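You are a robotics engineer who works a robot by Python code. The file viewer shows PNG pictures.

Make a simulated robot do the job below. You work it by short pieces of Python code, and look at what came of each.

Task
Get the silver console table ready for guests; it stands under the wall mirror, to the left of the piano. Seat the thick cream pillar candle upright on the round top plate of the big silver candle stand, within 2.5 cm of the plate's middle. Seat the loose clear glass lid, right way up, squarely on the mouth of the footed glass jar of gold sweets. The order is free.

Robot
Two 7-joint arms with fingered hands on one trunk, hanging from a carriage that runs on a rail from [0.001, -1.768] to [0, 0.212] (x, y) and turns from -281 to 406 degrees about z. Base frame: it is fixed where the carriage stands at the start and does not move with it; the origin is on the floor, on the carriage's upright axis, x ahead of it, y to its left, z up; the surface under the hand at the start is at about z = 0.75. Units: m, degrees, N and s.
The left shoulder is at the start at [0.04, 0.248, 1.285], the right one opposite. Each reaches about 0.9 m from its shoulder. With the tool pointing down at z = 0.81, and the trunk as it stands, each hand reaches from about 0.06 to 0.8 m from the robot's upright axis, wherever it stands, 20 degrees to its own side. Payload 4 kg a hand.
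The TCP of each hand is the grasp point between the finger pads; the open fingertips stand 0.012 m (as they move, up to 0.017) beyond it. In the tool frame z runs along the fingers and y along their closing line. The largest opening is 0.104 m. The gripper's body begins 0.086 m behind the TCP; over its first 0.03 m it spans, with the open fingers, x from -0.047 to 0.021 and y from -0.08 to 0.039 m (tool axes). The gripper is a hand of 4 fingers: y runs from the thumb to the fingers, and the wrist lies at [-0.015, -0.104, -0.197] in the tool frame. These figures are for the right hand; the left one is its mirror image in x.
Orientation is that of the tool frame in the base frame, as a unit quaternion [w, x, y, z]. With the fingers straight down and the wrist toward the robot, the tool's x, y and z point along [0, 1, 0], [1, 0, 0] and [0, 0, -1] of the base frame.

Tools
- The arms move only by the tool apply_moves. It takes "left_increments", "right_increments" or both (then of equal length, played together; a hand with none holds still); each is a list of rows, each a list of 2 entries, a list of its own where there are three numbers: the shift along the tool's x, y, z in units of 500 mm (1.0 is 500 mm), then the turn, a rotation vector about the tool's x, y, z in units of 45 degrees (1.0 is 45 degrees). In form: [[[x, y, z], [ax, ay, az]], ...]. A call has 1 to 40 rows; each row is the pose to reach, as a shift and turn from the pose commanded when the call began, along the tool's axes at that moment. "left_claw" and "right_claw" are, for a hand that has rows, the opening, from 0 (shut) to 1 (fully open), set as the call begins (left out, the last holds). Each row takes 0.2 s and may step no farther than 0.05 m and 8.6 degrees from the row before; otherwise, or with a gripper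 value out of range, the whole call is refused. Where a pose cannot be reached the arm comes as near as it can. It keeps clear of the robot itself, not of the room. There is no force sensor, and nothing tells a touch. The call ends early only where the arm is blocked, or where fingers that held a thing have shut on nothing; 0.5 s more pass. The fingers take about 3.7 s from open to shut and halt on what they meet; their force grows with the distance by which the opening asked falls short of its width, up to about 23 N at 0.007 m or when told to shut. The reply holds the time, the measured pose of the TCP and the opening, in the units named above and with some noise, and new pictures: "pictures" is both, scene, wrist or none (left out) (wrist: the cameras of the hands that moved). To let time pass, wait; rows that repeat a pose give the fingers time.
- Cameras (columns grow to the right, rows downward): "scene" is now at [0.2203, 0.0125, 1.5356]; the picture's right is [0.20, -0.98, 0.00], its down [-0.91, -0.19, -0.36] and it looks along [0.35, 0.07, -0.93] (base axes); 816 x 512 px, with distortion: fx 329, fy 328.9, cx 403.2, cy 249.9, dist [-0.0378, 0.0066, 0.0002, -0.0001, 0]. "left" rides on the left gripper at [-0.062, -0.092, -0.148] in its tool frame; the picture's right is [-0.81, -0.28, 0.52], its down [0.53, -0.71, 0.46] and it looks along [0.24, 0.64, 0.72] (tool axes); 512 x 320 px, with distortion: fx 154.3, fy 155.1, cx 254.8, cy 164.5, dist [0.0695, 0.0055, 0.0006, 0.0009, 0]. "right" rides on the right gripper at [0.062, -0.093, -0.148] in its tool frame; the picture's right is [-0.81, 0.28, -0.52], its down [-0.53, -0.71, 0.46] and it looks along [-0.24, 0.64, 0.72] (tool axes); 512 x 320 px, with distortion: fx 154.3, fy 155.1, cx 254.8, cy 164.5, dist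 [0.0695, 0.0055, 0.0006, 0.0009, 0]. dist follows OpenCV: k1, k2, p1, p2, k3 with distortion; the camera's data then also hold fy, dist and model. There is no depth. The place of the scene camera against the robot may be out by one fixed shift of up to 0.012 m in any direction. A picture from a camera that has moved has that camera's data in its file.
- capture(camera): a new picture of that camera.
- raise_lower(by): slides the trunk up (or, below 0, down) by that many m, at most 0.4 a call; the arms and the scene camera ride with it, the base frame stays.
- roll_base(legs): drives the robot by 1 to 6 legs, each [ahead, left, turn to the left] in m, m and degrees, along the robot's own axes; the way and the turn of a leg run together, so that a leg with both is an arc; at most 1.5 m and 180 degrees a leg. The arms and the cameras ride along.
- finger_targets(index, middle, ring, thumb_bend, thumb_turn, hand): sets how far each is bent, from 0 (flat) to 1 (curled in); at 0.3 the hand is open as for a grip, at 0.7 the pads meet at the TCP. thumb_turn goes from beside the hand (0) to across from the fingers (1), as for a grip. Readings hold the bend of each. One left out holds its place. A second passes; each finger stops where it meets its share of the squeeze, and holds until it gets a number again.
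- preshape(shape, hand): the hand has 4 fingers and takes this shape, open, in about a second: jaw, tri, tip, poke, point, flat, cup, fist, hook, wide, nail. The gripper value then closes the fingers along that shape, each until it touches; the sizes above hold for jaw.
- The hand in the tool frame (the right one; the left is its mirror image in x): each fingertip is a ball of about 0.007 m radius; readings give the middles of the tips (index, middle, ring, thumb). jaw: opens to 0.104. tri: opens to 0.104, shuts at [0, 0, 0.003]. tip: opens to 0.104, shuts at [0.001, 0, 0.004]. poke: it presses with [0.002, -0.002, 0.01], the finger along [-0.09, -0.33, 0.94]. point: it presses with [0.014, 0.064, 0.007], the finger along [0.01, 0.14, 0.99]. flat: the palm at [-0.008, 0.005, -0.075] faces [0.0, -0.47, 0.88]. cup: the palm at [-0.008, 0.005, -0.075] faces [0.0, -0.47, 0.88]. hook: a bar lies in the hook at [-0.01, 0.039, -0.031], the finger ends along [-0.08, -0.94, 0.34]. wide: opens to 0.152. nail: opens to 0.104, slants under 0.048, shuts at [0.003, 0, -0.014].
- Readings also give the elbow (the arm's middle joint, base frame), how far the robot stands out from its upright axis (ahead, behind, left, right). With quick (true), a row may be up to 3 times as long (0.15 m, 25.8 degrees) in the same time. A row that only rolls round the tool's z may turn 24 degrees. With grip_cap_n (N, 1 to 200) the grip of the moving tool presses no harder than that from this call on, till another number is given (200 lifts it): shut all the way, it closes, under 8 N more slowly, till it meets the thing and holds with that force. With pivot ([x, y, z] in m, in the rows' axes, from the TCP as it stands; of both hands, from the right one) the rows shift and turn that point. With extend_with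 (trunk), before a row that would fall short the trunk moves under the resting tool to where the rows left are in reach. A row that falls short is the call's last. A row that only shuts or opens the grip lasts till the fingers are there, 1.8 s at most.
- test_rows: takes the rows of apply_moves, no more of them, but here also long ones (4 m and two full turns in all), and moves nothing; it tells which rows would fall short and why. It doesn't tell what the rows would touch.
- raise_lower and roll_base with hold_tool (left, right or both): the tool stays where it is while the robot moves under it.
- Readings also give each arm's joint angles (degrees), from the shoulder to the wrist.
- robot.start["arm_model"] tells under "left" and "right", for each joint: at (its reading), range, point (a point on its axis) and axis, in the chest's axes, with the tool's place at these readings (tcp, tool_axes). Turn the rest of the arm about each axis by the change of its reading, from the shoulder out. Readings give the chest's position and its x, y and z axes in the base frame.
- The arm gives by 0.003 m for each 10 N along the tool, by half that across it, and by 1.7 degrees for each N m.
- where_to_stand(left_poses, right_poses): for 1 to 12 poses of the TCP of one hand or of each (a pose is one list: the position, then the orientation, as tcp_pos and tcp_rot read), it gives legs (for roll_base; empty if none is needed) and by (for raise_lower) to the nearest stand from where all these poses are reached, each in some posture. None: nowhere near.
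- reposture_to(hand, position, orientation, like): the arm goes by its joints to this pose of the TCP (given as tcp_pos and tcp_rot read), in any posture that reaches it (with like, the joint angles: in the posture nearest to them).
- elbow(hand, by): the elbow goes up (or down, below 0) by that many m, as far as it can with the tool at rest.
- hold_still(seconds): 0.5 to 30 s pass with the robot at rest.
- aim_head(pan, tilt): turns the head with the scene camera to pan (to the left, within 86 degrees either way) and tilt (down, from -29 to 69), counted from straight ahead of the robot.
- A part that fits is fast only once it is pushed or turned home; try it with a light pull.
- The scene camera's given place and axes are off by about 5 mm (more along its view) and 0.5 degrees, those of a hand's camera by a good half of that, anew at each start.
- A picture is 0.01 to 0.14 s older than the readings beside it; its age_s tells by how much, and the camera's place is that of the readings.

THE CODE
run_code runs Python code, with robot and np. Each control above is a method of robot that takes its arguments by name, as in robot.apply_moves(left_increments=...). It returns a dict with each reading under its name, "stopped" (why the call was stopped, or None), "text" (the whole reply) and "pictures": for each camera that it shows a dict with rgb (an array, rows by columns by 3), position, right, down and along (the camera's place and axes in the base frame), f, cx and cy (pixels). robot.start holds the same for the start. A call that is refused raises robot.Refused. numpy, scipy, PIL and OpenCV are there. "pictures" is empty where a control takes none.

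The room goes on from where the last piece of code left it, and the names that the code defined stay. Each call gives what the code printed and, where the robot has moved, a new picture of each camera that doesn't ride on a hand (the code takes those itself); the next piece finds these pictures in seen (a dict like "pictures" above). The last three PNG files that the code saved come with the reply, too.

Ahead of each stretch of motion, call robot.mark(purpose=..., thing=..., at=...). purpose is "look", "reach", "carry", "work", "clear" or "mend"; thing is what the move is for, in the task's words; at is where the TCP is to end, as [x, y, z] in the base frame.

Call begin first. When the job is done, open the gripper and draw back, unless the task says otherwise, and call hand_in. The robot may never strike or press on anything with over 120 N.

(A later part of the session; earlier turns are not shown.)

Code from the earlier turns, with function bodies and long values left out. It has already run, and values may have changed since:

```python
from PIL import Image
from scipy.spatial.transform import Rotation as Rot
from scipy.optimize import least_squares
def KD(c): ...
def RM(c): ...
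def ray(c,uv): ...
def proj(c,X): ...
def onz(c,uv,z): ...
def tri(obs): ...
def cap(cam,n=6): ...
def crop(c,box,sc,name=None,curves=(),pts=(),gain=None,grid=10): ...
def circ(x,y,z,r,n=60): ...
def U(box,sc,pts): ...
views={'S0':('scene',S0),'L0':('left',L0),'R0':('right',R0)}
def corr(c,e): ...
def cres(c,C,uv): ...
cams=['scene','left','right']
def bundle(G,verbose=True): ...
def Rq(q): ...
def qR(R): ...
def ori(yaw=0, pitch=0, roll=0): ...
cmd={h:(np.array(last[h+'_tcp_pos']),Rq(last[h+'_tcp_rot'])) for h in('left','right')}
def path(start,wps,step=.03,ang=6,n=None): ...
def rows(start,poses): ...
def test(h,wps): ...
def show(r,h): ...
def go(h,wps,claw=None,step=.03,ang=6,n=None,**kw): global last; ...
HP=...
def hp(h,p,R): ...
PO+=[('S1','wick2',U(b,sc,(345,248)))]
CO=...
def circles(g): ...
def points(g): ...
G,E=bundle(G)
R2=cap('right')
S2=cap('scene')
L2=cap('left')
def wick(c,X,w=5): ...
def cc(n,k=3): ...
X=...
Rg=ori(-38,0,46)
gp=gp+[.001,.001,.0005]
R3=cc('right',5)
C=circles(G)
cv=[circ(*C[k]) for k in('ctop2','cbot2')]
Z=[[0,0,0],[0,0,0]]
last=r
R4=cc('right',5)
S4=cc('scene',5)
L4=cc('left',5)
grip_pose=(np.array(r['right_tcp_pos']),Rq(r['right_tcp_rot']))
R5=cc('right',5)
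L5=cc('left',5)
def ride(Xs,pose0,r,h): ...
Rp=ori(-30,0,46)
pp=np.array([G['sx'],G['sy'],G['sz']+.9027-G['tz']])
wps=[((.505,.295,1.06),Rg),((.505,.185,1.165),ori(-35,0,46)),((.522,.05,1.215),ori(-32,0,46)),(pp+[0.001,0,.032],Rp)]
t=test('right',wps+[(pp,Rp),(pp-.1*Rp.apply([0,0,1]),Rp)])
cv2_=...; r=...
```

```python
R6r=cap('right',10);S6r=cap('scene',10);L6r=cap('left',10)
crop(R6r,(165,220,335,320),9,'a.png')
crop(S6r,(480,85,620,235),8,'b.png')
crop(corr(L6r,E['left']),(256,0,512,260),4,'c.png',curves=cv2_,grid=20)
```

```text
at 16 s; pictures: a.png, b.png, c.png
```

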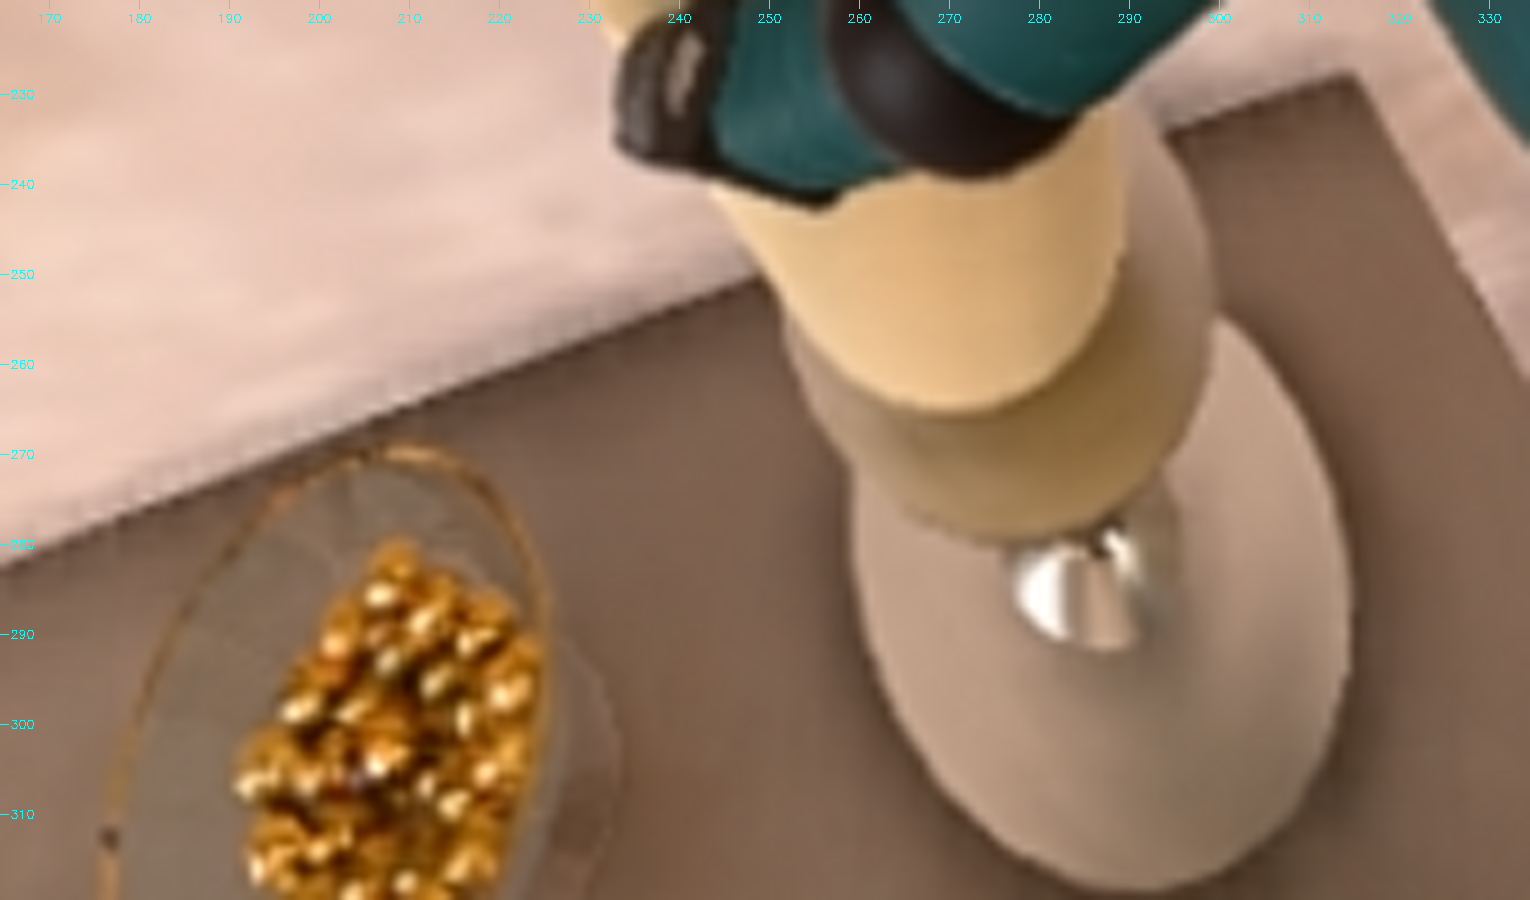

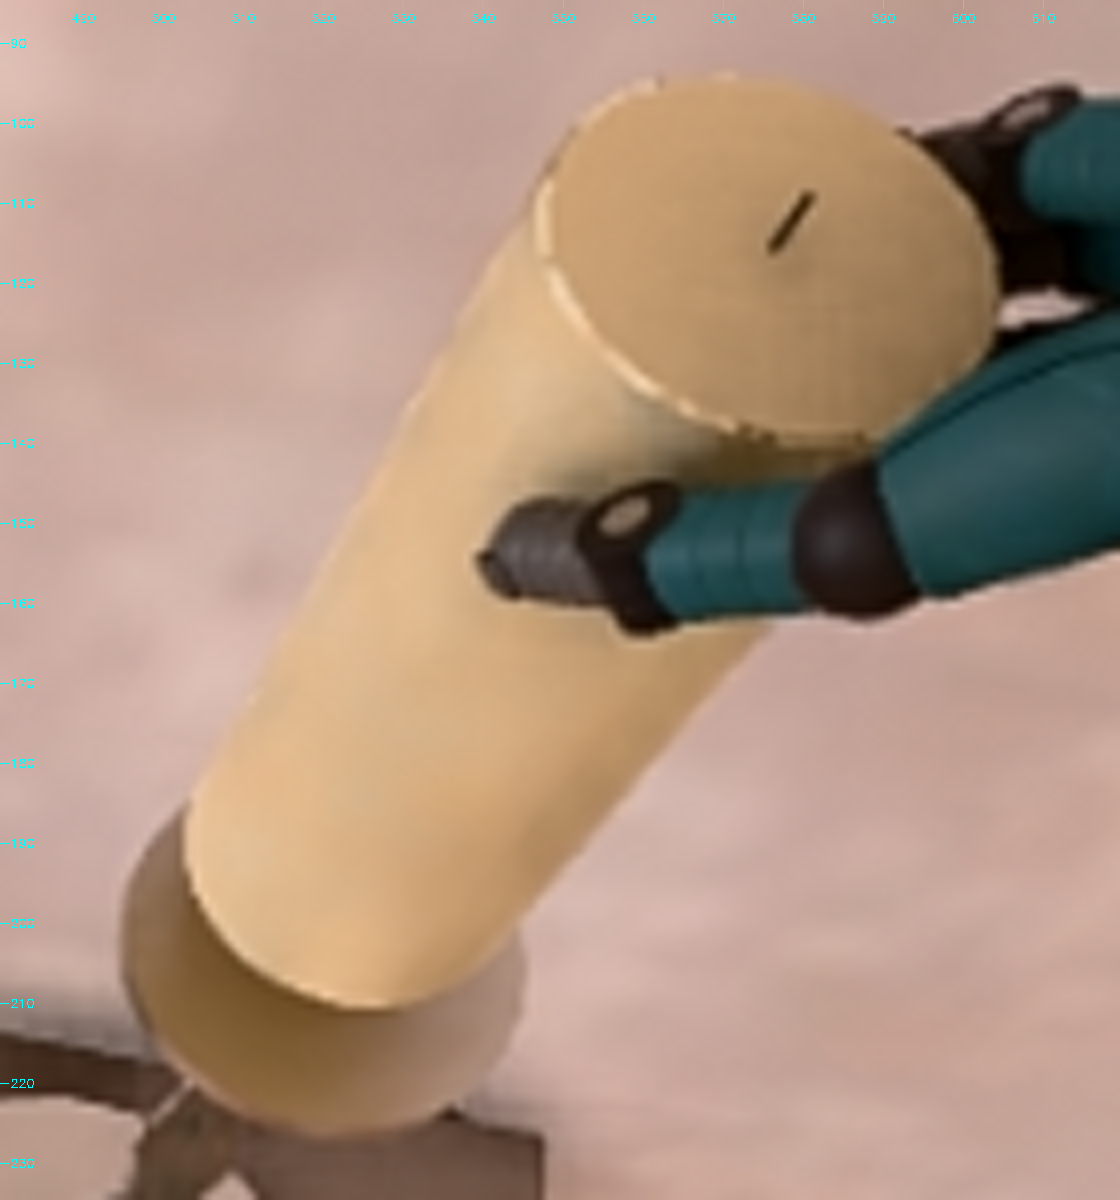

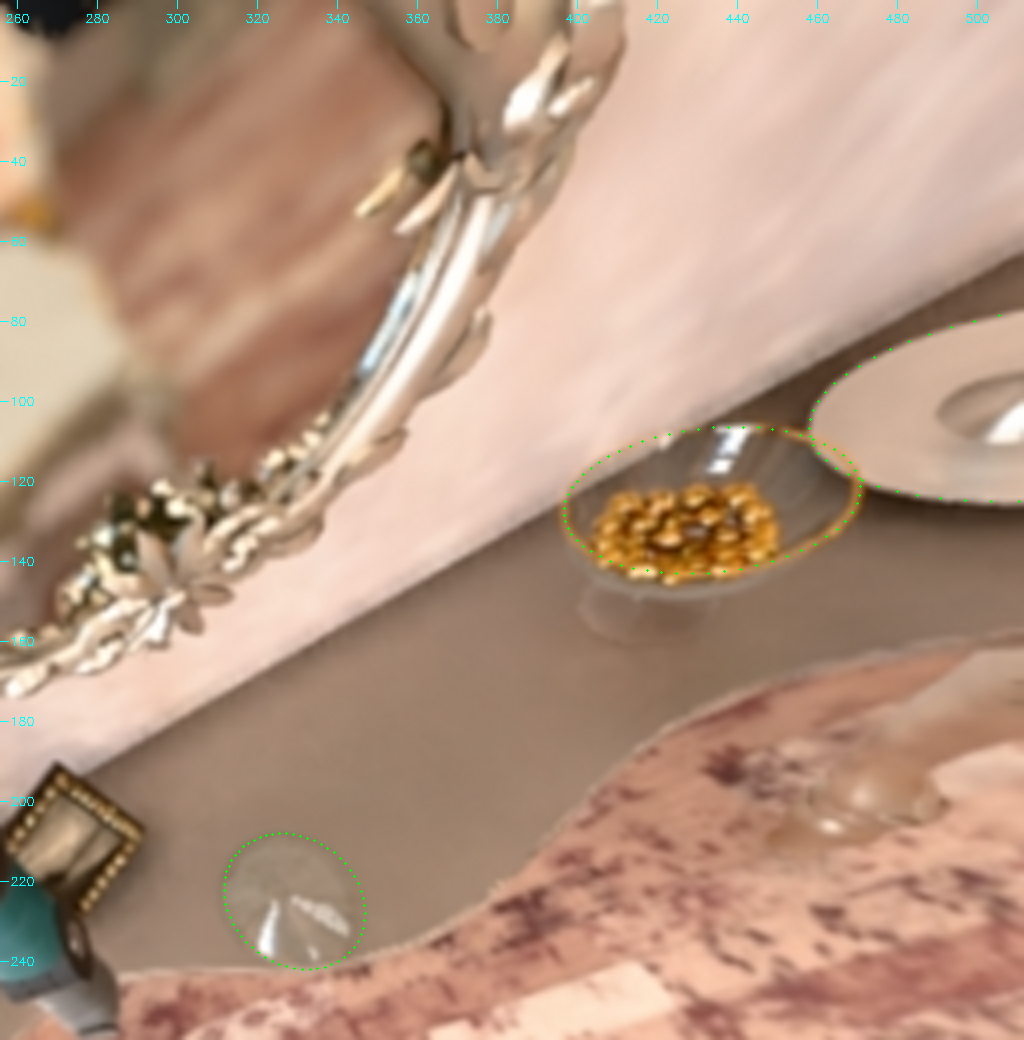

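```python
views.update(S6=('scene',S6r),R6=('right',R6r),L6=('left',L6r),R2=('right',R2),R3=('right',corr(R3,-E['right'])),S2=('scene',S2),L2=('left',L2))
b=(165,220);sc=9
CO+=[('R6','rim',U(b,sc,[(108,880),(130,740),(200,600),(285,492),(390,453),(470,478),(525,550),(543,640),(535,750)]))]
CO+=[('R6','plate',U(b,sc,[(1160,140),(1200,220),(1216,310),(1195,410),(1140,490),(1080,528),(990,543),(910,517),(830,440),(790,345)]))]
CO+=[('R6','base',U(b,sc,[(1230,325),(1300,410),(1345,530),(1350,660),(1310,790),(1220,872),(1130,890),(1020,860),(920,760),(862,620),(851,510)]))]
CO+=[('R6','hbot',U(b,sc,[(800,335),(860,388),(950,411),(1040,388),(1100,320),(1126,225)]))]
PO+=[('R6','corner',U(b,sc,(1356,70)))]
b=(120,100);sc=5
CO+=[('R6','htop',U(b,sc,[(462,430),(490,355),(560,295),(660,268),(740,283),(785,325),(680,524),(590,545),(510,525),(472,480)]))]
PO+=[('R6','hwick',U(b,sc,(620,365)))]
CO+=[('R3','ctop3',U(b,sc,[(456,420),(490,345),(560,290),(660,264),(735,279),(780,318),(680,515),(590,535),(505,513),(466,470)]))]
CO+=[('R3','cbot3',U(b,sc,[(680,783),(715,817),(765,829),(820,805),(850,760),(858,710)]))]
PO+=[('R3','wick3',U(b,sc,(614,359)))]
for v in('R2','S2','L2'):
    n,c=views[v]; PO.append((v,'wick3',wick(corr(c,E[n]),X)))
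b=(480,85);sc=8
CO+=[('S6','htop',U(b,sc,[(537,210),(575,128),(655,80),(740,73),(830,93),(940,165),(990,240),(995,320),(930,405),(820,442),(700,420),(600,355),(550,280)]))]
CO+=[('S6','hbot',U(b,sc,[(185,850),(200,910),(250,970),(320,1003),(390,1008),(450,985)]))]
CO+=[('S6','plate',U(b,sc,[(170,820),(135,870),(526,970),(505,1050)]))]
PO+=[('S6','hwick',U(b,sc,(791,222))),('S6','corner',U(b,sc,(547,1133)))]
_c1=circles;_p1=points
def circles(g):
    d=_c1(g); H=g['ct']-g['tz']
    d.update(ctop3=(g['c3x'],g['c3y'],g['ct'],g['cr']),cbot3=(g['c3x'],g['c3y'],g['tz'],g['cr']),htop=(g['hx'],g['hy'],g['hz']+H,g['cr']),hbot=(g['hbx'],g['hby'],g['hz'],g['cr'])); return d
def points(g):
    d=_p1(g); d.update(wick3=(g['c3x'],g['c3y'],g['wz']),hwick=(g['hx'],g['hy'],g['hz']+g['wz']-g['tz'])); return d
def bundle(G,verbose=True,extra=None):
    keys=list(G); vk=list(views)
    grp={'S1':'S0','L1':'L0','S6':'S2','L6':'L2'}; gk=sorted({grp.get(v,v) for v in vk})
    sig=np.r_[[.008]*3,[np.radians(.5)]*3,([.003]*3+[np.radians(.3)]*3)*2,([.0008]*3+[np.radians(.12)]*3)*len(gk)]
    n0=len(keys)
    def un(x): return dict(zip(keys,x)),{k:x[n0+6*i:n0+6*i+6] for i,k in enumerate(cams+gk)}
    def F(x,rep=False):
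        g,E=un(x);V={k:corr(c,E[n]+E[grp.get(k,k)]) for k,(n,c) in views.items()};C=circles(g);Pn=points(g);r=[]
        for v,n,uv in CO:
            q=cres(V[v],np.array(C[n]),uv); r.append(q/.6)
            if rep: print(v,n,np.round(np.sqrt(np.mean(q**2)),2),end='; ')
        for v,n,uv in PO:
            q=proj(V[v],np.array(Pn[n]))-uv; r.append(q/.4)
            if rep: print(v,n,np.round(q,2),end='; ')
        r.append(x[n0:]/sig)
        if extra: r.append(extra(g))
        if rep: globals()['VC']=V
        return np.concatenate(r)
    o=least_squares(F,np.r_[[G[k] for k in keys],np.zeros(len(sig))],x_scale=.01,max_nfev=8)
    cov=np.linalg.pinv(o.jac.T@o.jac); sd=np.sqrt(np.diag(cov))
    g,E=un(o.x)
    F(o.x,True);print()
    print({k:(round(g[k],4),round(s_,4)) for k,s_ in zip(keys,sd)})
    for k in cams: print(k,np.round(E[k][:3],4),np.round(np.degrees(E[k][3:]),2))
    return g,E
G.update(c3x=X[0],c3y=X[1],c2y=.339,hx=.537,hy=-.068,hbx=.537,hby=-.066,hz=1.05)
ex=lambda g:np.array([(g['hz']-g['tz']-(1.1969-.9027-.0005))/.0012])
G,E=bundle(G,extra=ex)
print('gap',G['hz']-G['sz'],'foot off',G['hbx']-G['sx'],G['hby']-G['sy'],'top off',G['hx']-G['sx'],G['hy']-G['sy'])
```

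```text
S0 ctop 0.15; S0 cbot 0.14; S0 rim 0.23; S0 plate 0.21; S0 base 0.22; L0 ctop 0.4; L0 cbot 0.5; L0 rim 0.29; L0 base 0.55; L0 plate 0.37; R0 ctop 0.34; R0 cbot 0.27; R0 rim 0.3; R0 plate 0.31; R0 base 0.19; S0 lid 0.56; L0 lid 0.48; R1 ctop2 0.3; R1 cbot2 0.25; L1 ctop2 0.37; L1 cbot2 0.44; S1 ctop2 0.18; R1 plate 0.13; R6 rim 0.29; R6 plate 0.19; R6 base 0.23; R6 hbot 0.37; R6 htop 0.29; R3 ctop3 0.22; R3 cbot3 0.19; S6 htop 0.42; S6 hbot 0.18; S6 plate 0.22; S0 wick [0.13 0.25]; S0 corner [ 0.12 -0.19]; L0 wick [ 0.06 -0.03]; L0 corner [0.01 0.37]; R0 wick [-0.09  0.21]; R0 corner [ 0.62 -0.01]; R1 wick2 [ 0.12 -0.14]; L1 wick2 [ 0.08 -0.03]; S1 wick2 [-0.19  0.08]; R6 corner [-0.22  0.15]; R6 hwick [-0.27  0.05]; R3 wick3 [-0.06 -0.11]; R2 wick3 [ 0.02 -0.04]; S2 wick3 [0.05 0.07]; L2 wick3 [-0.01 -0.08]; S6 hwick [-0.34 -0.16]; S6 corner [-0.01  0.24]; 
{'cx': (0.5361, 0.0019), 'cy': (0.2743, 0.0013), 'ct': (0.9336, 0.0019), 'cr': (0.0355, 0.0002), 'tz': (0.7485, 0.0025), 'jx': (0.5306, 0.0019), 'jy': (0.1302, 0.0014), 'jz': (0.8845, 0.0022), 'jr': (0.0574, 0.0003), 'sx': (0.5364, 0.0019), 'sy': (-0.0727, 0.0016), 'sz': (1.0144, 0.0019), 'sr': (0.046, 0.0002), 'bz': (0.7756, 0.0025), 'br': (0.0785, 0.0003), 'wz': (0.9397, 0.0019), 'kx': (0.6473, 0.0022), 'ky': (-0.2284, 0.0022), 'lx': (0.437, 0.0023), 'ly': (0.4869, 0.0022), 'lz': (0.7669, 0.0039), 'lr': (0.0541, 0.0005), 'c2x': (0.5345, 0.0019), 'c2y': (0.3386, 0.0014), 'c3x': (0.5346, 0.0019), 'c3y': (0.3433, 0.0015), 'hx': (0.5385, 0.002), 'hy': (-0.07, 0.0016), 'hbx': (0.5403, 0.002), 'hby': (-0.0678, 0.0017), 'hz': (1.0424, 0.0023)}
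scene [-0.0028  0.0105 -0.0065] [-0.34  0.27 -0.08]
left [-0.001   0.001  -0.0018] [-0.04  0.23  0.14]
right [ 0.0015 -0.0004  0.0037] [-0.19  0.24 -0.38]
gap 0.027977362583664345 foot off 0.0038945661543525745 0.004899067190454007 top off 0.002100732447646636 0.002627536547968698
at 16 s; pictures: none, as the robot has not moved
```

```python
p0=cmd['right'][0].copy()
Rp2=Rot.from_rotvec([-.010,.008,0])*Rp
pe=p0+[-.0025,-.0032,-.029]
robot.mark(purpose='carry',thing='thick cream pillar candle',at=pe.tolist())
r=go('right',[(p0+[-.0023,-.003,-.017],Rp2),(pe,Rp2)],n=7)
R7=cc('right',6);S7=cc('scene',6)
C=circles(G);H=G['ct']-G['tz']
tg=[circ(G['sx'],G['sy'],G['sz'],G['cr']),circ(G['sx'],G['sy'],G['sz']+H,G['cr']),circ(*C['plate']),circ(*C['base'])]
crop(R7,(195,140,335,320),6,'a.png',curves=tg)
crop(S7,(450,85,620,290),5,'b.png',curves=tg)
Xw=np.array([G['sx'],G['sy'],G['sz']+G['wz']-G['tz']])
print(wick(R7,Xw,8),wick(corr(R6r,E['right']),points(G)['hwick'],8),tri([(c,wick(c,Xw,8)) for c in(R7,S7)]),Xw)
```

```text
t 17.4 stopped None
  tcp_pos [0.5335, -0.074, 1.1679]
  tcp_rot [-0.194, 0.799, 0.462, 0.332]
  opening 0.0602
  bend [0.44, 0.44, 0.48, 0.5, 1.0]
  fingertips [[0.0062, 0.0393, 0.0035], [-0.0109, 0.0409, 0.0037], [-0.028, 0.0356, 0.0006], [-0.0004, -0.0384, 0.0035]]
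  joint angles [62.7, 61.2, -58.7, 132.3, 40.2, -69.9, 115.5]
  elbow [0.2082, -0.4529, 1.2175]
  chest [-0.0006, 0.0644, 1.2842] cmd err [-0.0004 -0.0023 -0.0002] [0.0036 0.085  0.1532]
[243.3845 172.8147] [243.6557 173.0216] (array([ 0.5326, -0.0735,  1.2078]), [array([-0.1, -0.4]), array([-0.1,  0.3])]) [ 0.5364 -0.0727  1.2056]
at 17 s; pictures: scene, a.png, b.png
```

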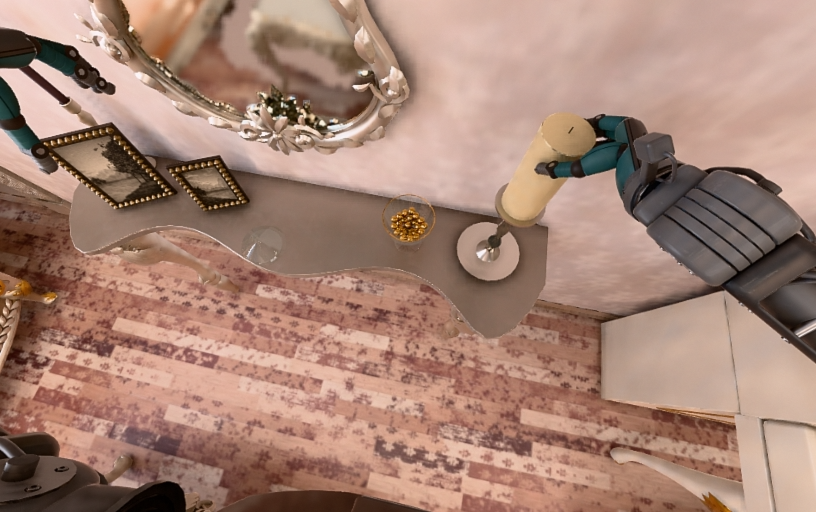

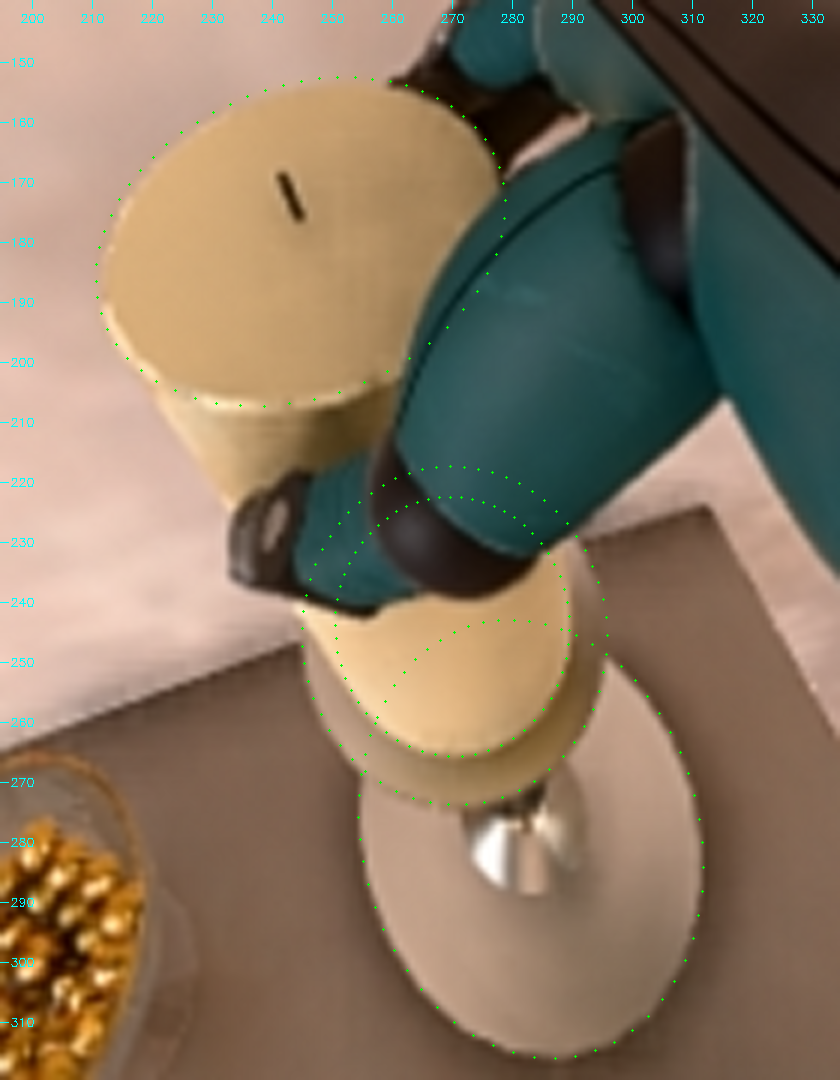

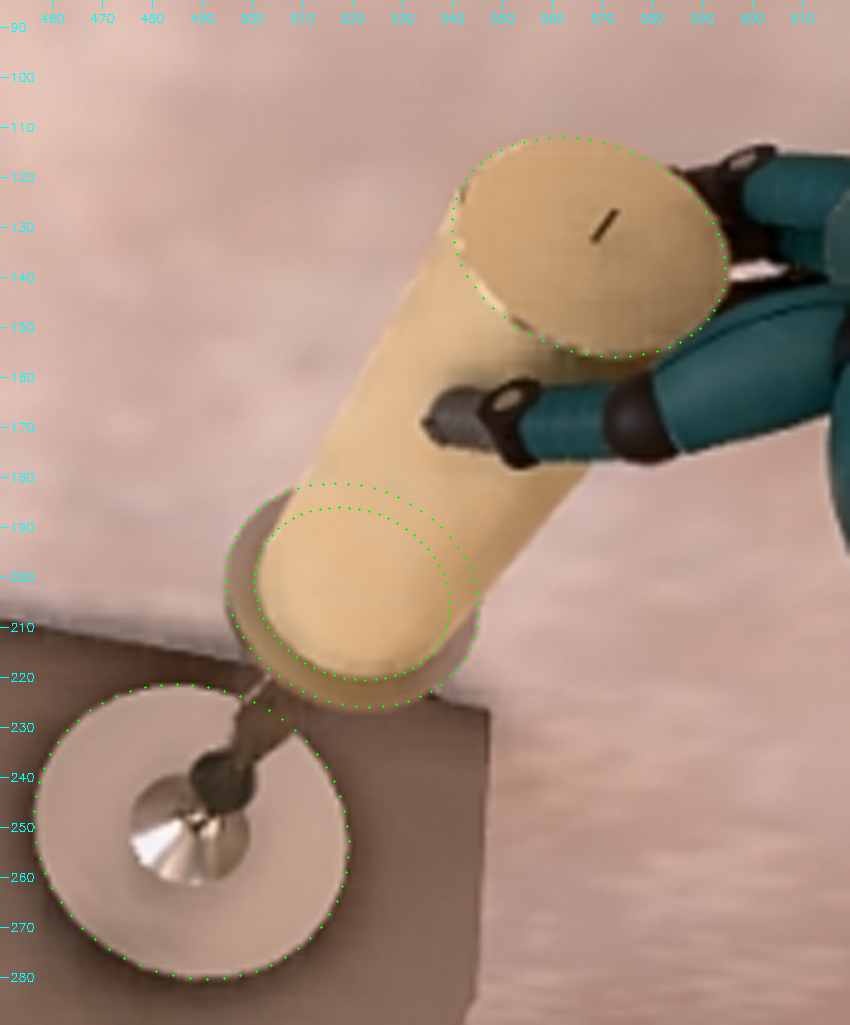

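```python
tz=Rp2.apply([0,0,1])
back=np.array([.43,-.22,1.235])
robot.mark(purpose='clear',thing='thick cream pillar candle',at=back.tolist())
pe2=pe+[0,0,-.0008]
r=go('right',[(pe2,Rp2)],n=1,claw=1.0)
R8=cc('right',4);S8=cc('scene',4)
crop(R8,(195,140,335,320),6,'a.png',curves=tg)
crop(S8,(450,85,620,290),5,'b.png',curves=tg)
t=test('right',[(pe-.07*tz,Rp2),(back,ori(-15,0,40))])
```

```text
t 19.2 stopped None
  tcp_pos [0.5331, -0.0731, 1.1661]
  tcp_rot [-0.193, 0.8, 0.462, 0.331]
  opening 0.0973
  bend [0.31, 0.3, 0.3, 0.33, 0.97]
  fingertips [[0.0057, 0.0568, 0.0026], [-0.0111, 0.0591, 0.0034], [-0.0276, 0.0599, -0.0005], [0.0004, -0.0595, 0.0014]]
  joint angles [62.5, 61.2, -58.8, 132.4, 39.9, -69.8, 115.6]
  elbow [0.2063, -0.455, 1.2152]
  chest [-0.0003, 0.0644, 1.2841] cmd err [-0.0008 -0.0014 -0.0012] [-0.163   0.1619  0.0843]
every row is in reach
right fingertips at the last pose, as now bent (base frame): [[0.487, -0.23, 1.236], [0.486, -0.244, 1.225], [0.483, -0.258, 1.216], [0.374, -0.206, 1.233]]
at 20 s; pictures: scene, a.png, b.png
```

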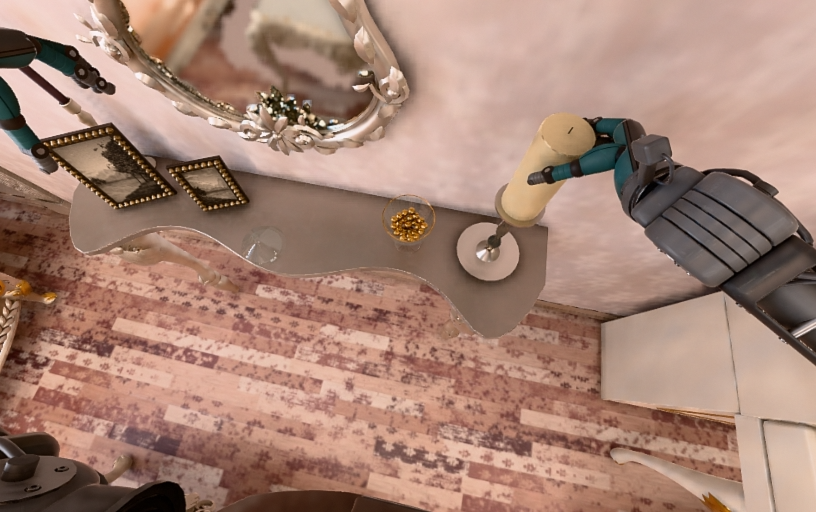

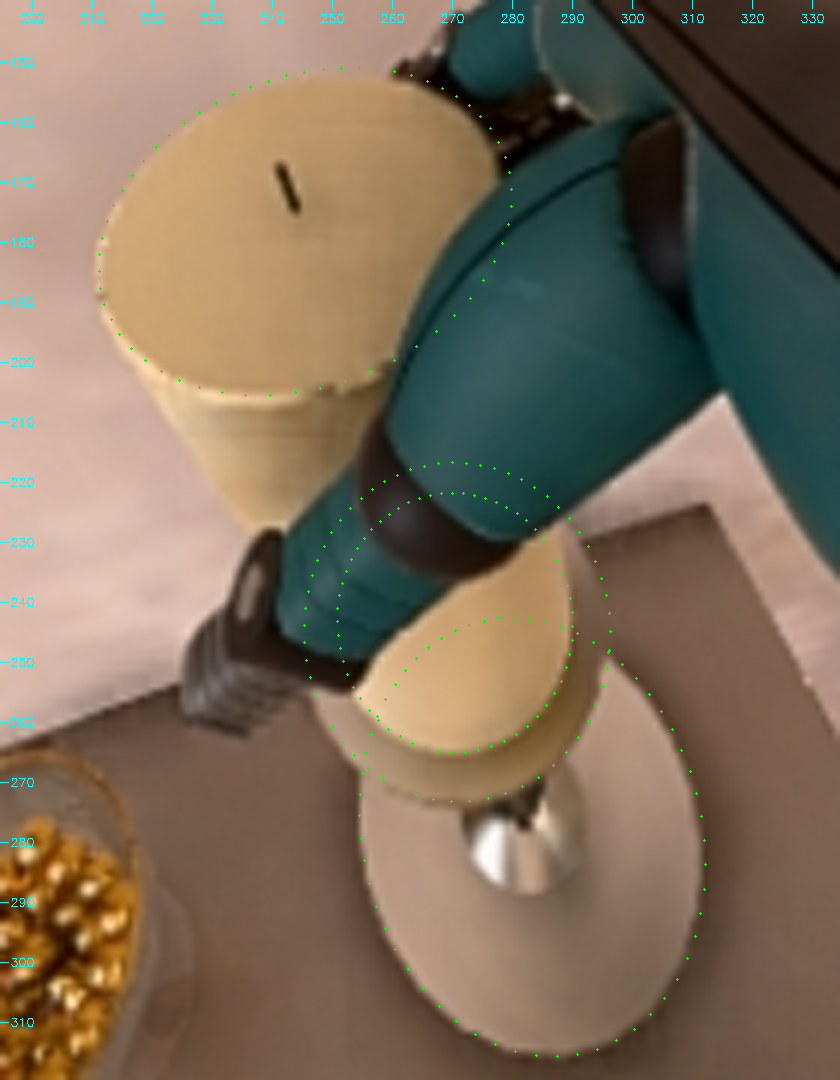

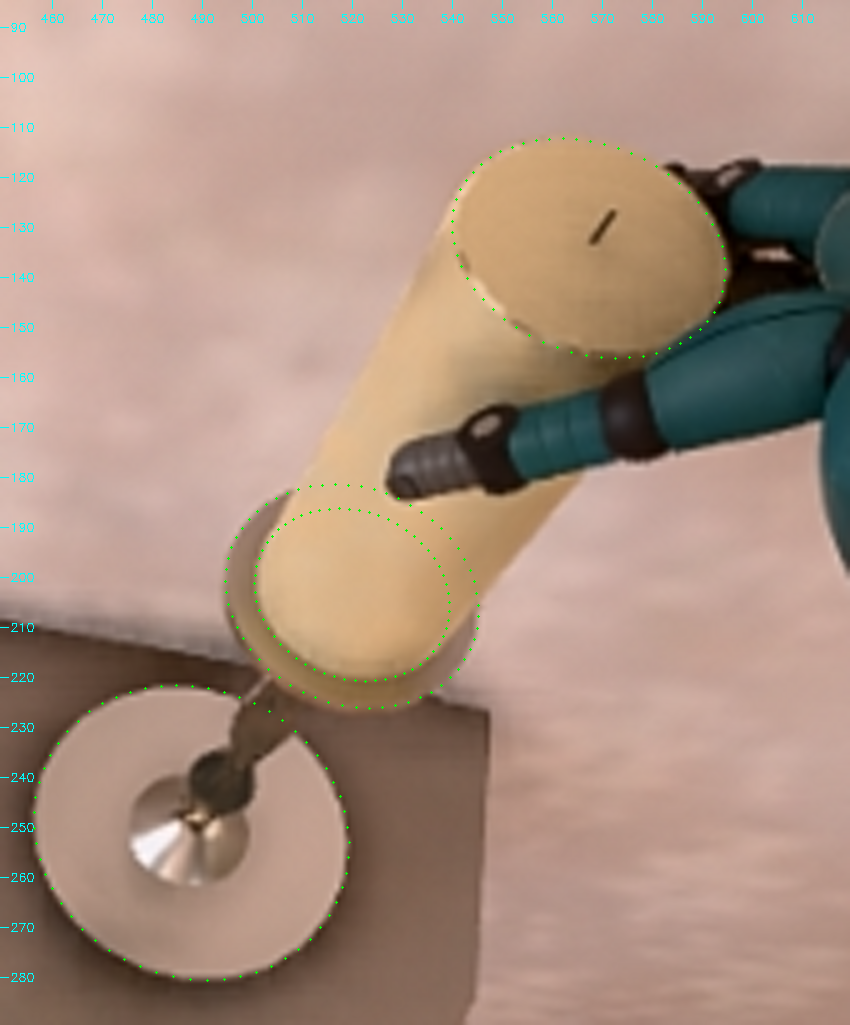

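```python
print('piano corner',tri([(VC['S0'],(587.5,319)),(VC['S2'],(601,322)),(VC['R0'],(248,284))]))
print(tri([(VC['S0'],(587.5,396)),(VC['S2'],(602,399))]),tri([(VC['S1'],(702,287)),(VC['S2'],(724,292))]))
back=np.array([.405,-.185,1.15]);Rb=ori(5,0,42)
hz=np.array([tz[0],tz[1],0]);hz/=np.linalg.norm(hz)
wps=[(pe-.045*hz+[0,0,.012],Rp2),(pe-.09*hz+[-.005,0,.012],ori(-25,0,46)),(back,Rb)]
t=test('right',wps)
ps=path(cmd['right'],wps,.025)
print([round(float(np.min(np.linalg.norm(hp('right',p,R)[0][:,:2]-[G['sx'],G['sy']],axis=1)-HP[:,3])-G['cr']),3) for p,R in ps])
if t['text'].startswith('every'):
    robot.mark(purpose='clear',thing='thick cream pillar candle',at=back.tolist())
    r=go('right',wps,step=.025)
    R9r=cap('right',8);S9r=cap('scene',20);L9r=cap('left',20)
    crop(corr(R9r,E['right']),(0,0,512,320),3,'a.png',curves=tg+[circ(*C['rim']),circ(*C['lid'])],grid=20)
    crop(S9r,(230,212,300,282),14,'b.png',gain=3.5)
    crop(L9r,(298,195,363,255),14,'c.png',gain=3.5)
```

```text
piano corner (array([ 0.6002, -0.7528,  0.0763]), [array([-0.4,  0.3]), array([ 1. , -0.1]), array([-0.3, -0.2])])
(array([ 0.2856, -0.8441, -0.0833]), [array([-0. ,  0.2]), array([ 0. , -0.2])]) (array([ 0.614 , -0.8029,  0.6262]), [array([-0.2,  0.5]), array([ 0.2, -0.5])])
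every row is in reach
right fingertips at the last pose, as now bent (base frame): [[0.461, -0.176, 1.151], [0.464, -0.188, 1.14], [0.467, -0.202, 1.13], [0.346, -0.191, 1.148]]
[0.014, 0.018, 0.026, 0.04, 0.053, 0.059, 0.065, 0.07, 0.074, 0.078, 0.081]
t 25.1 stopped None
  tcp_pos [0.4052, -0.1875, 1.1497]
  tcp_rot [-0.265, 0.631, 0.688, 0.241]
  opening 0.0973
  bend [0.31, 0.3, 0.3, 0.33, 0.97]
  fingertips [[0.0057, 0.0568, 0.0026], [-0.0111, 0.0591, 0.0034], [-0.0276, 0.0599, -0.0005], [0.0004, -0.0595, 0.0014]]
  joint angles [60.0, 103.4, -62.4, 135.3, 113.5, -32.9, 31.3]
  elbow [0.0056, -0.5025, 1.3215]
  chest [-0.0001, 0.0652, 1.2829] cmd err [ 0.0002 -0.0025 -0.0003] [-0.0309  0.1592  0.0108]
at 28 s; pictures: scene, a.png, b.png, c.png
```

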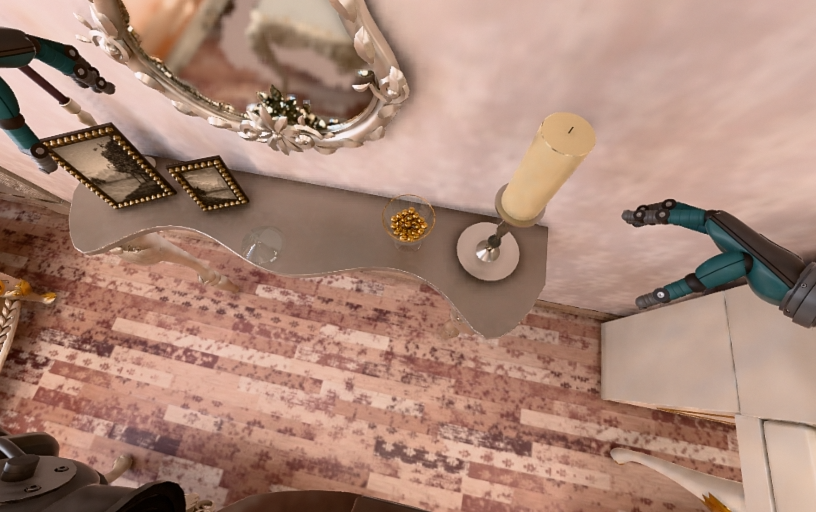

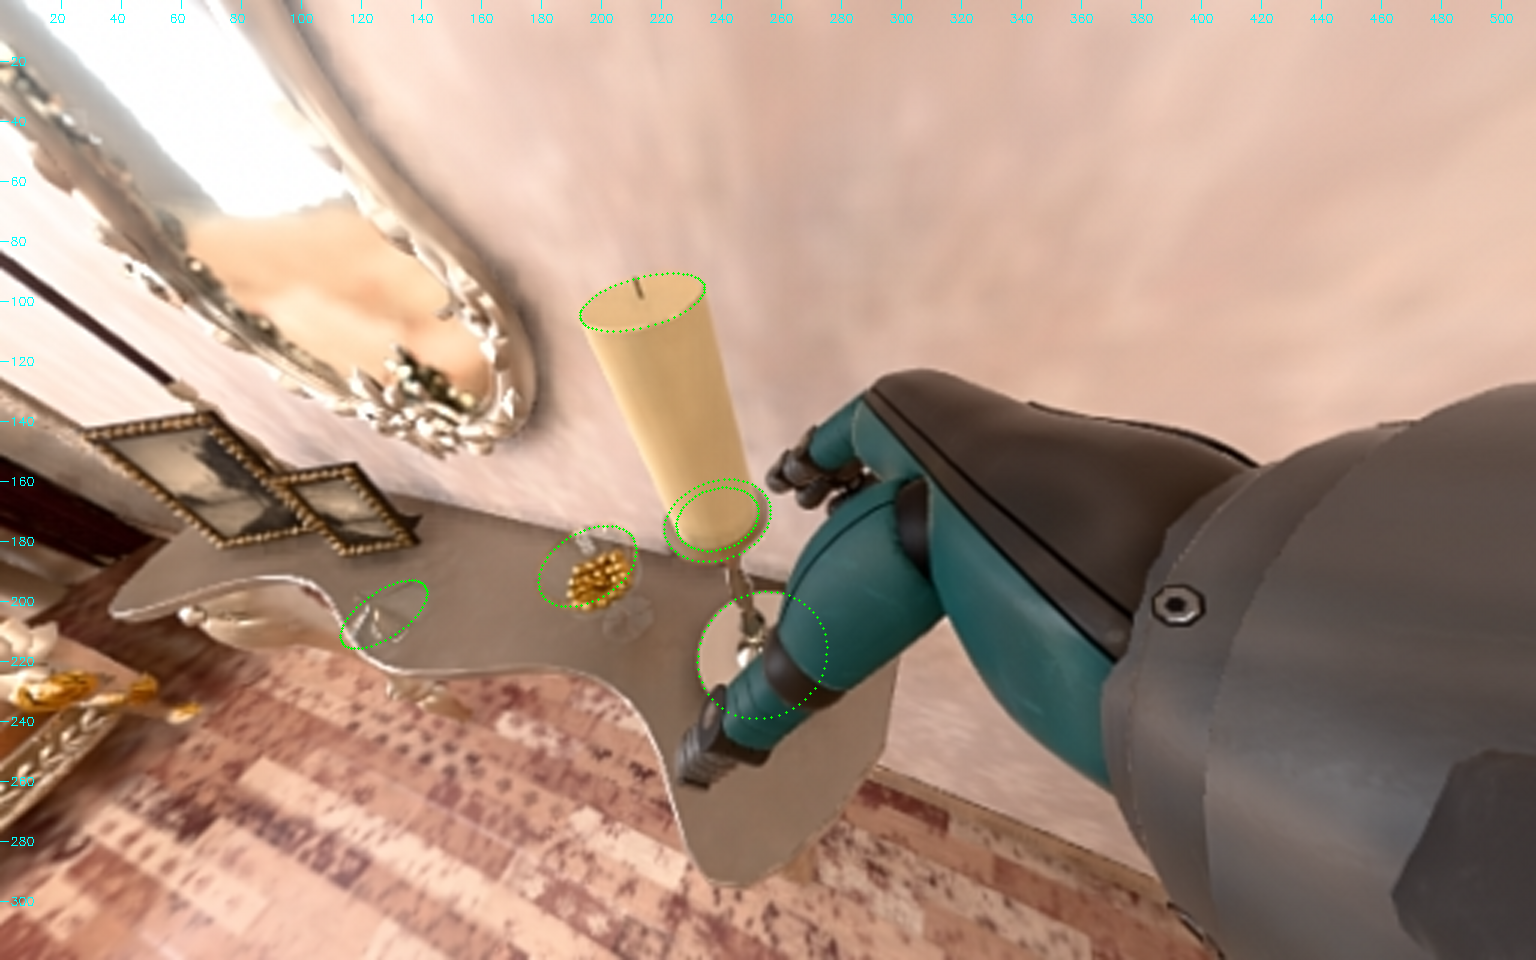

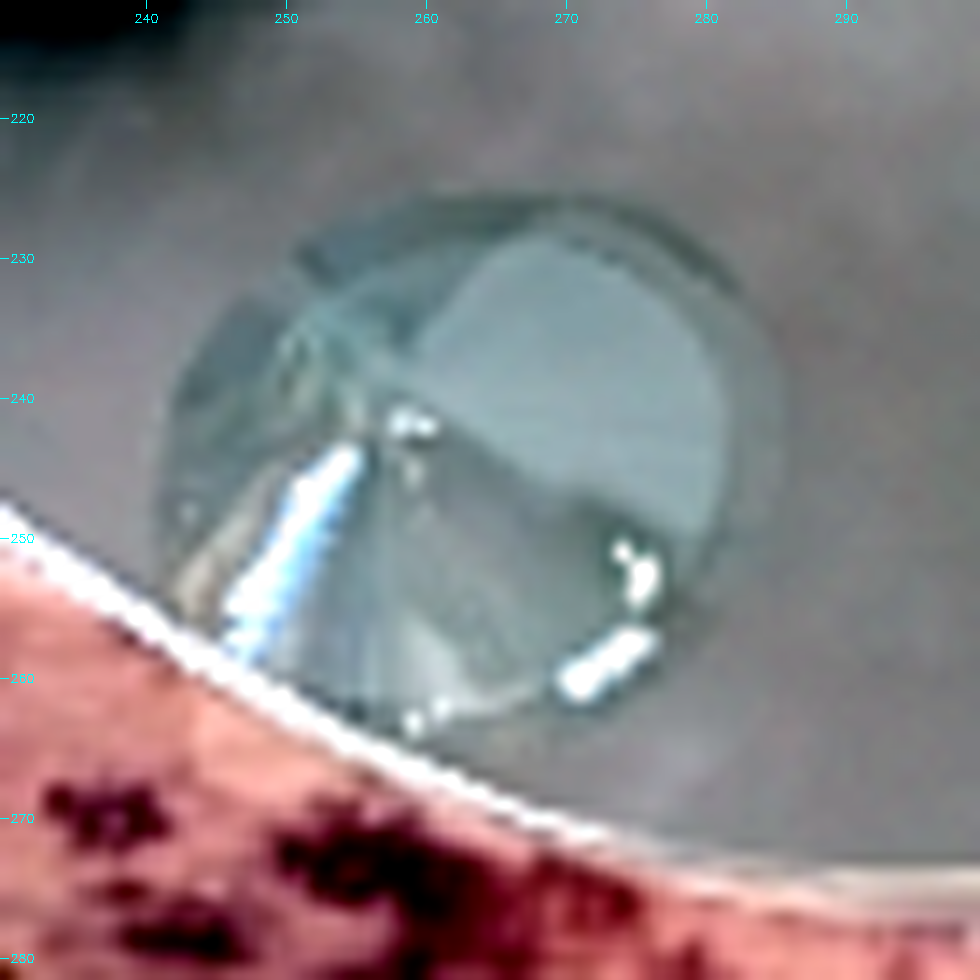

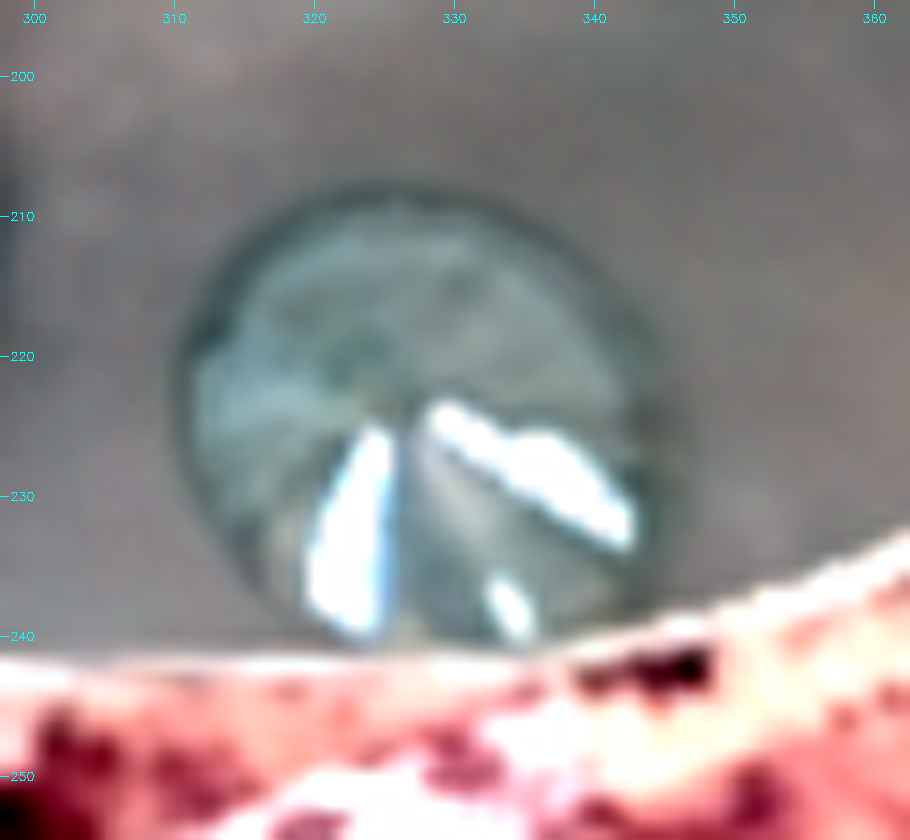

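```python
R9r=cap('right',20)
ax=[(G['lx'],G['ly'],z) for z in (.75,.77,.79,.81,.83,.85)]
a=crop(corr(R9r,E['right']),(100,175,155,230),14,gain=3)
b_=crop(corr(R9r,E['right']),(100,175,155,230),14,gain=3,pts=ax)
Image.fromarray(np.hstack([a,b_])).save('a.png')
crop(corr(S9r,E['scene']),(230,212,300,282),14,'b.png',gain=3.5,pts=ax)
crop(corr(R9r,E['right']),(170,165,230,220),14,'c.png',gain=2,curves=[circ(*C['rim'],30)])
```

```text
at 31 s; pictures: a.png, b.png, c.png
```

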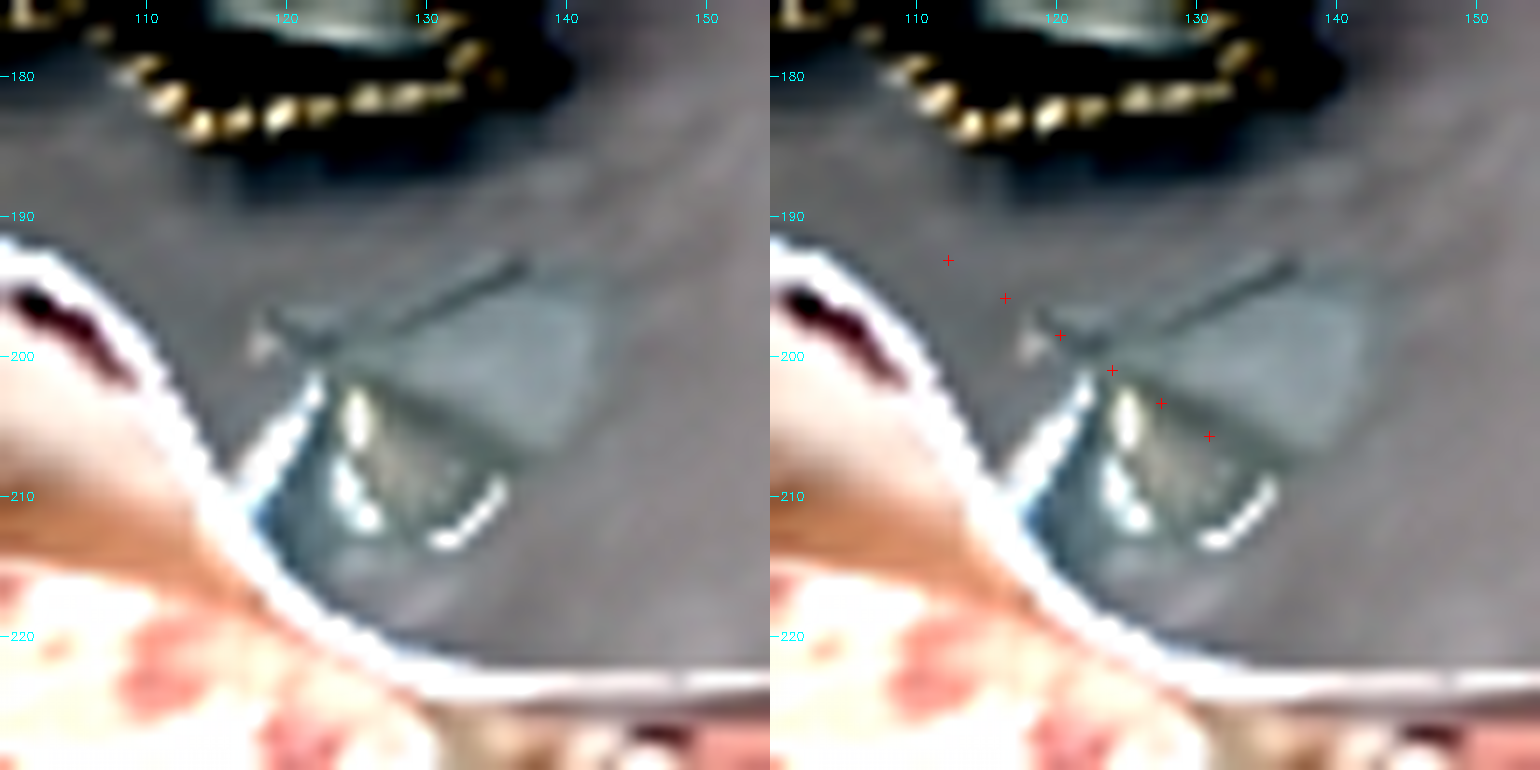

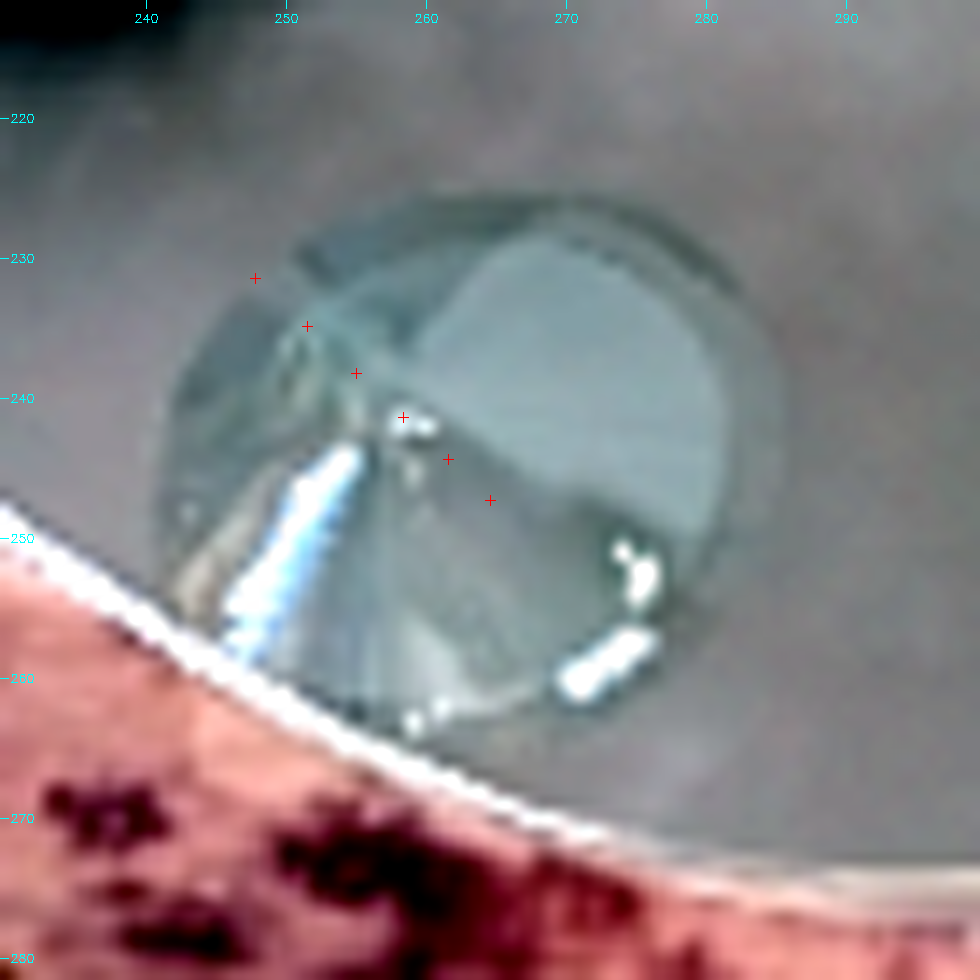

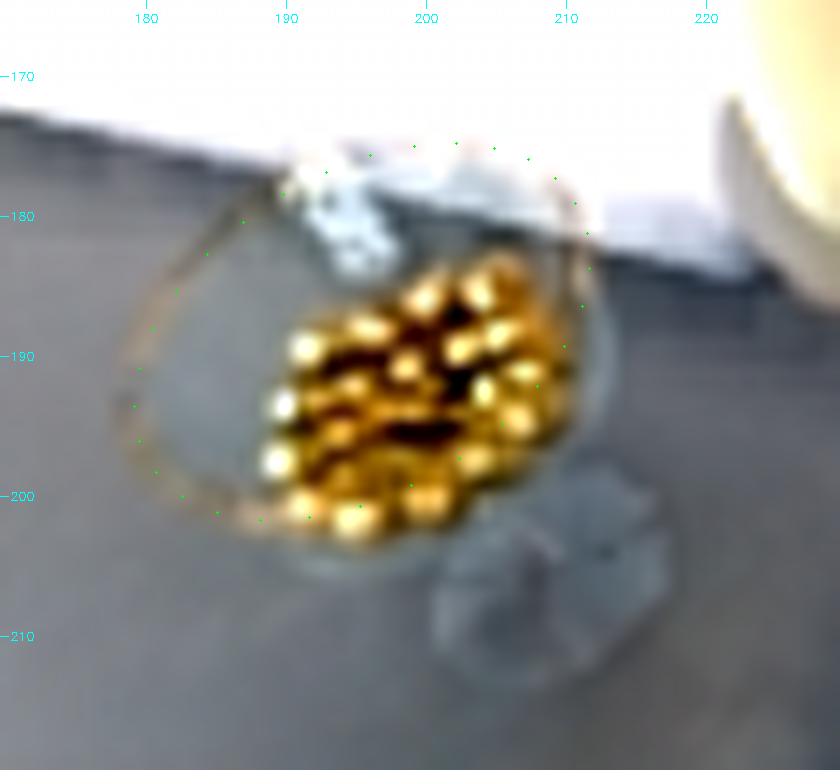

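```python
kp=np.array([.437,.488,.818]); jp=np.array([G['jx'],G['jy'],G['jz']+.07])
Rl=ori(10,0,0)
cmd['left']=(np.array(last['left_tcp_pos']),Rq(last['left_tcp_rot']));print(cmd['left'][0])
wps=[(kp+[-.01,0,.2],ori(7)),(kp+[0,0,.065],Rl)]
t=test('left',wps+[(kp,Rl),(kp+[0,0,.08],Rl),((.47,.3,.99),Rl),(jp+[0,0,.03],Rl),(jp,Rl),(jp+[-.05,.05,.1],Rl)])
if t['text'].startswith('every'):
    robot.mark(purpose='reach',thing='clear glass lid',at=kp.tolist())
    r=go('left',wps,claw=.5,step=.03)
    L10r=cap('left',12);S10r=cap('scene',8);R10r=cap('right',8)
    c=corr(L10r,E['left'])
    crop(c,(0,0,512,320),3,'a.png',curves=[circ(*C['rim']),circ(*C['lid'])],grid=20)
    crop(c,(225,165,345,290),8,'b.png',gain=2.5)
```

```text
[0.3958 0.5105 1.2405]
every row is in reach
left fingertips at the last pose, as now bent (base frame): [[0.539, 0.183, 1.053], [0.537, 0.2, 1.052], [0.535, 0.217, 1.056], [0.423, 0.169, 1.054]]
t 36.0 stopped None
  tcp_pos [0.4388, 0.4873, 0.8837]
  tcp_rot [0.0, 0.643, 0.766, -0.002]
  opening 0.0513
  bend [0.5, 0.5, 0.5, 0.51, 1.0]
  fingertips [[-0.0065, 0.0326, 0.0043], [0.0114, 0.0331, 0.004], [0.0271, 0.0343, -0.0005], [0.0004, -0.0344, 0.0036]]
  joint angles [-19.6, 39.4, 12.2, 119.1, 29.1, -65.5, 21.4]
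  elbow [-0.0109, 0.5242, 1.0422]
  chest [-0.0007, 0.0653, 1.2856] cmd err [ 0.0018 -0.0007  0.0007] [-0.1755  0.1473 -0.0219]
at 38 s; pictures: scene, a.png, b.png
```

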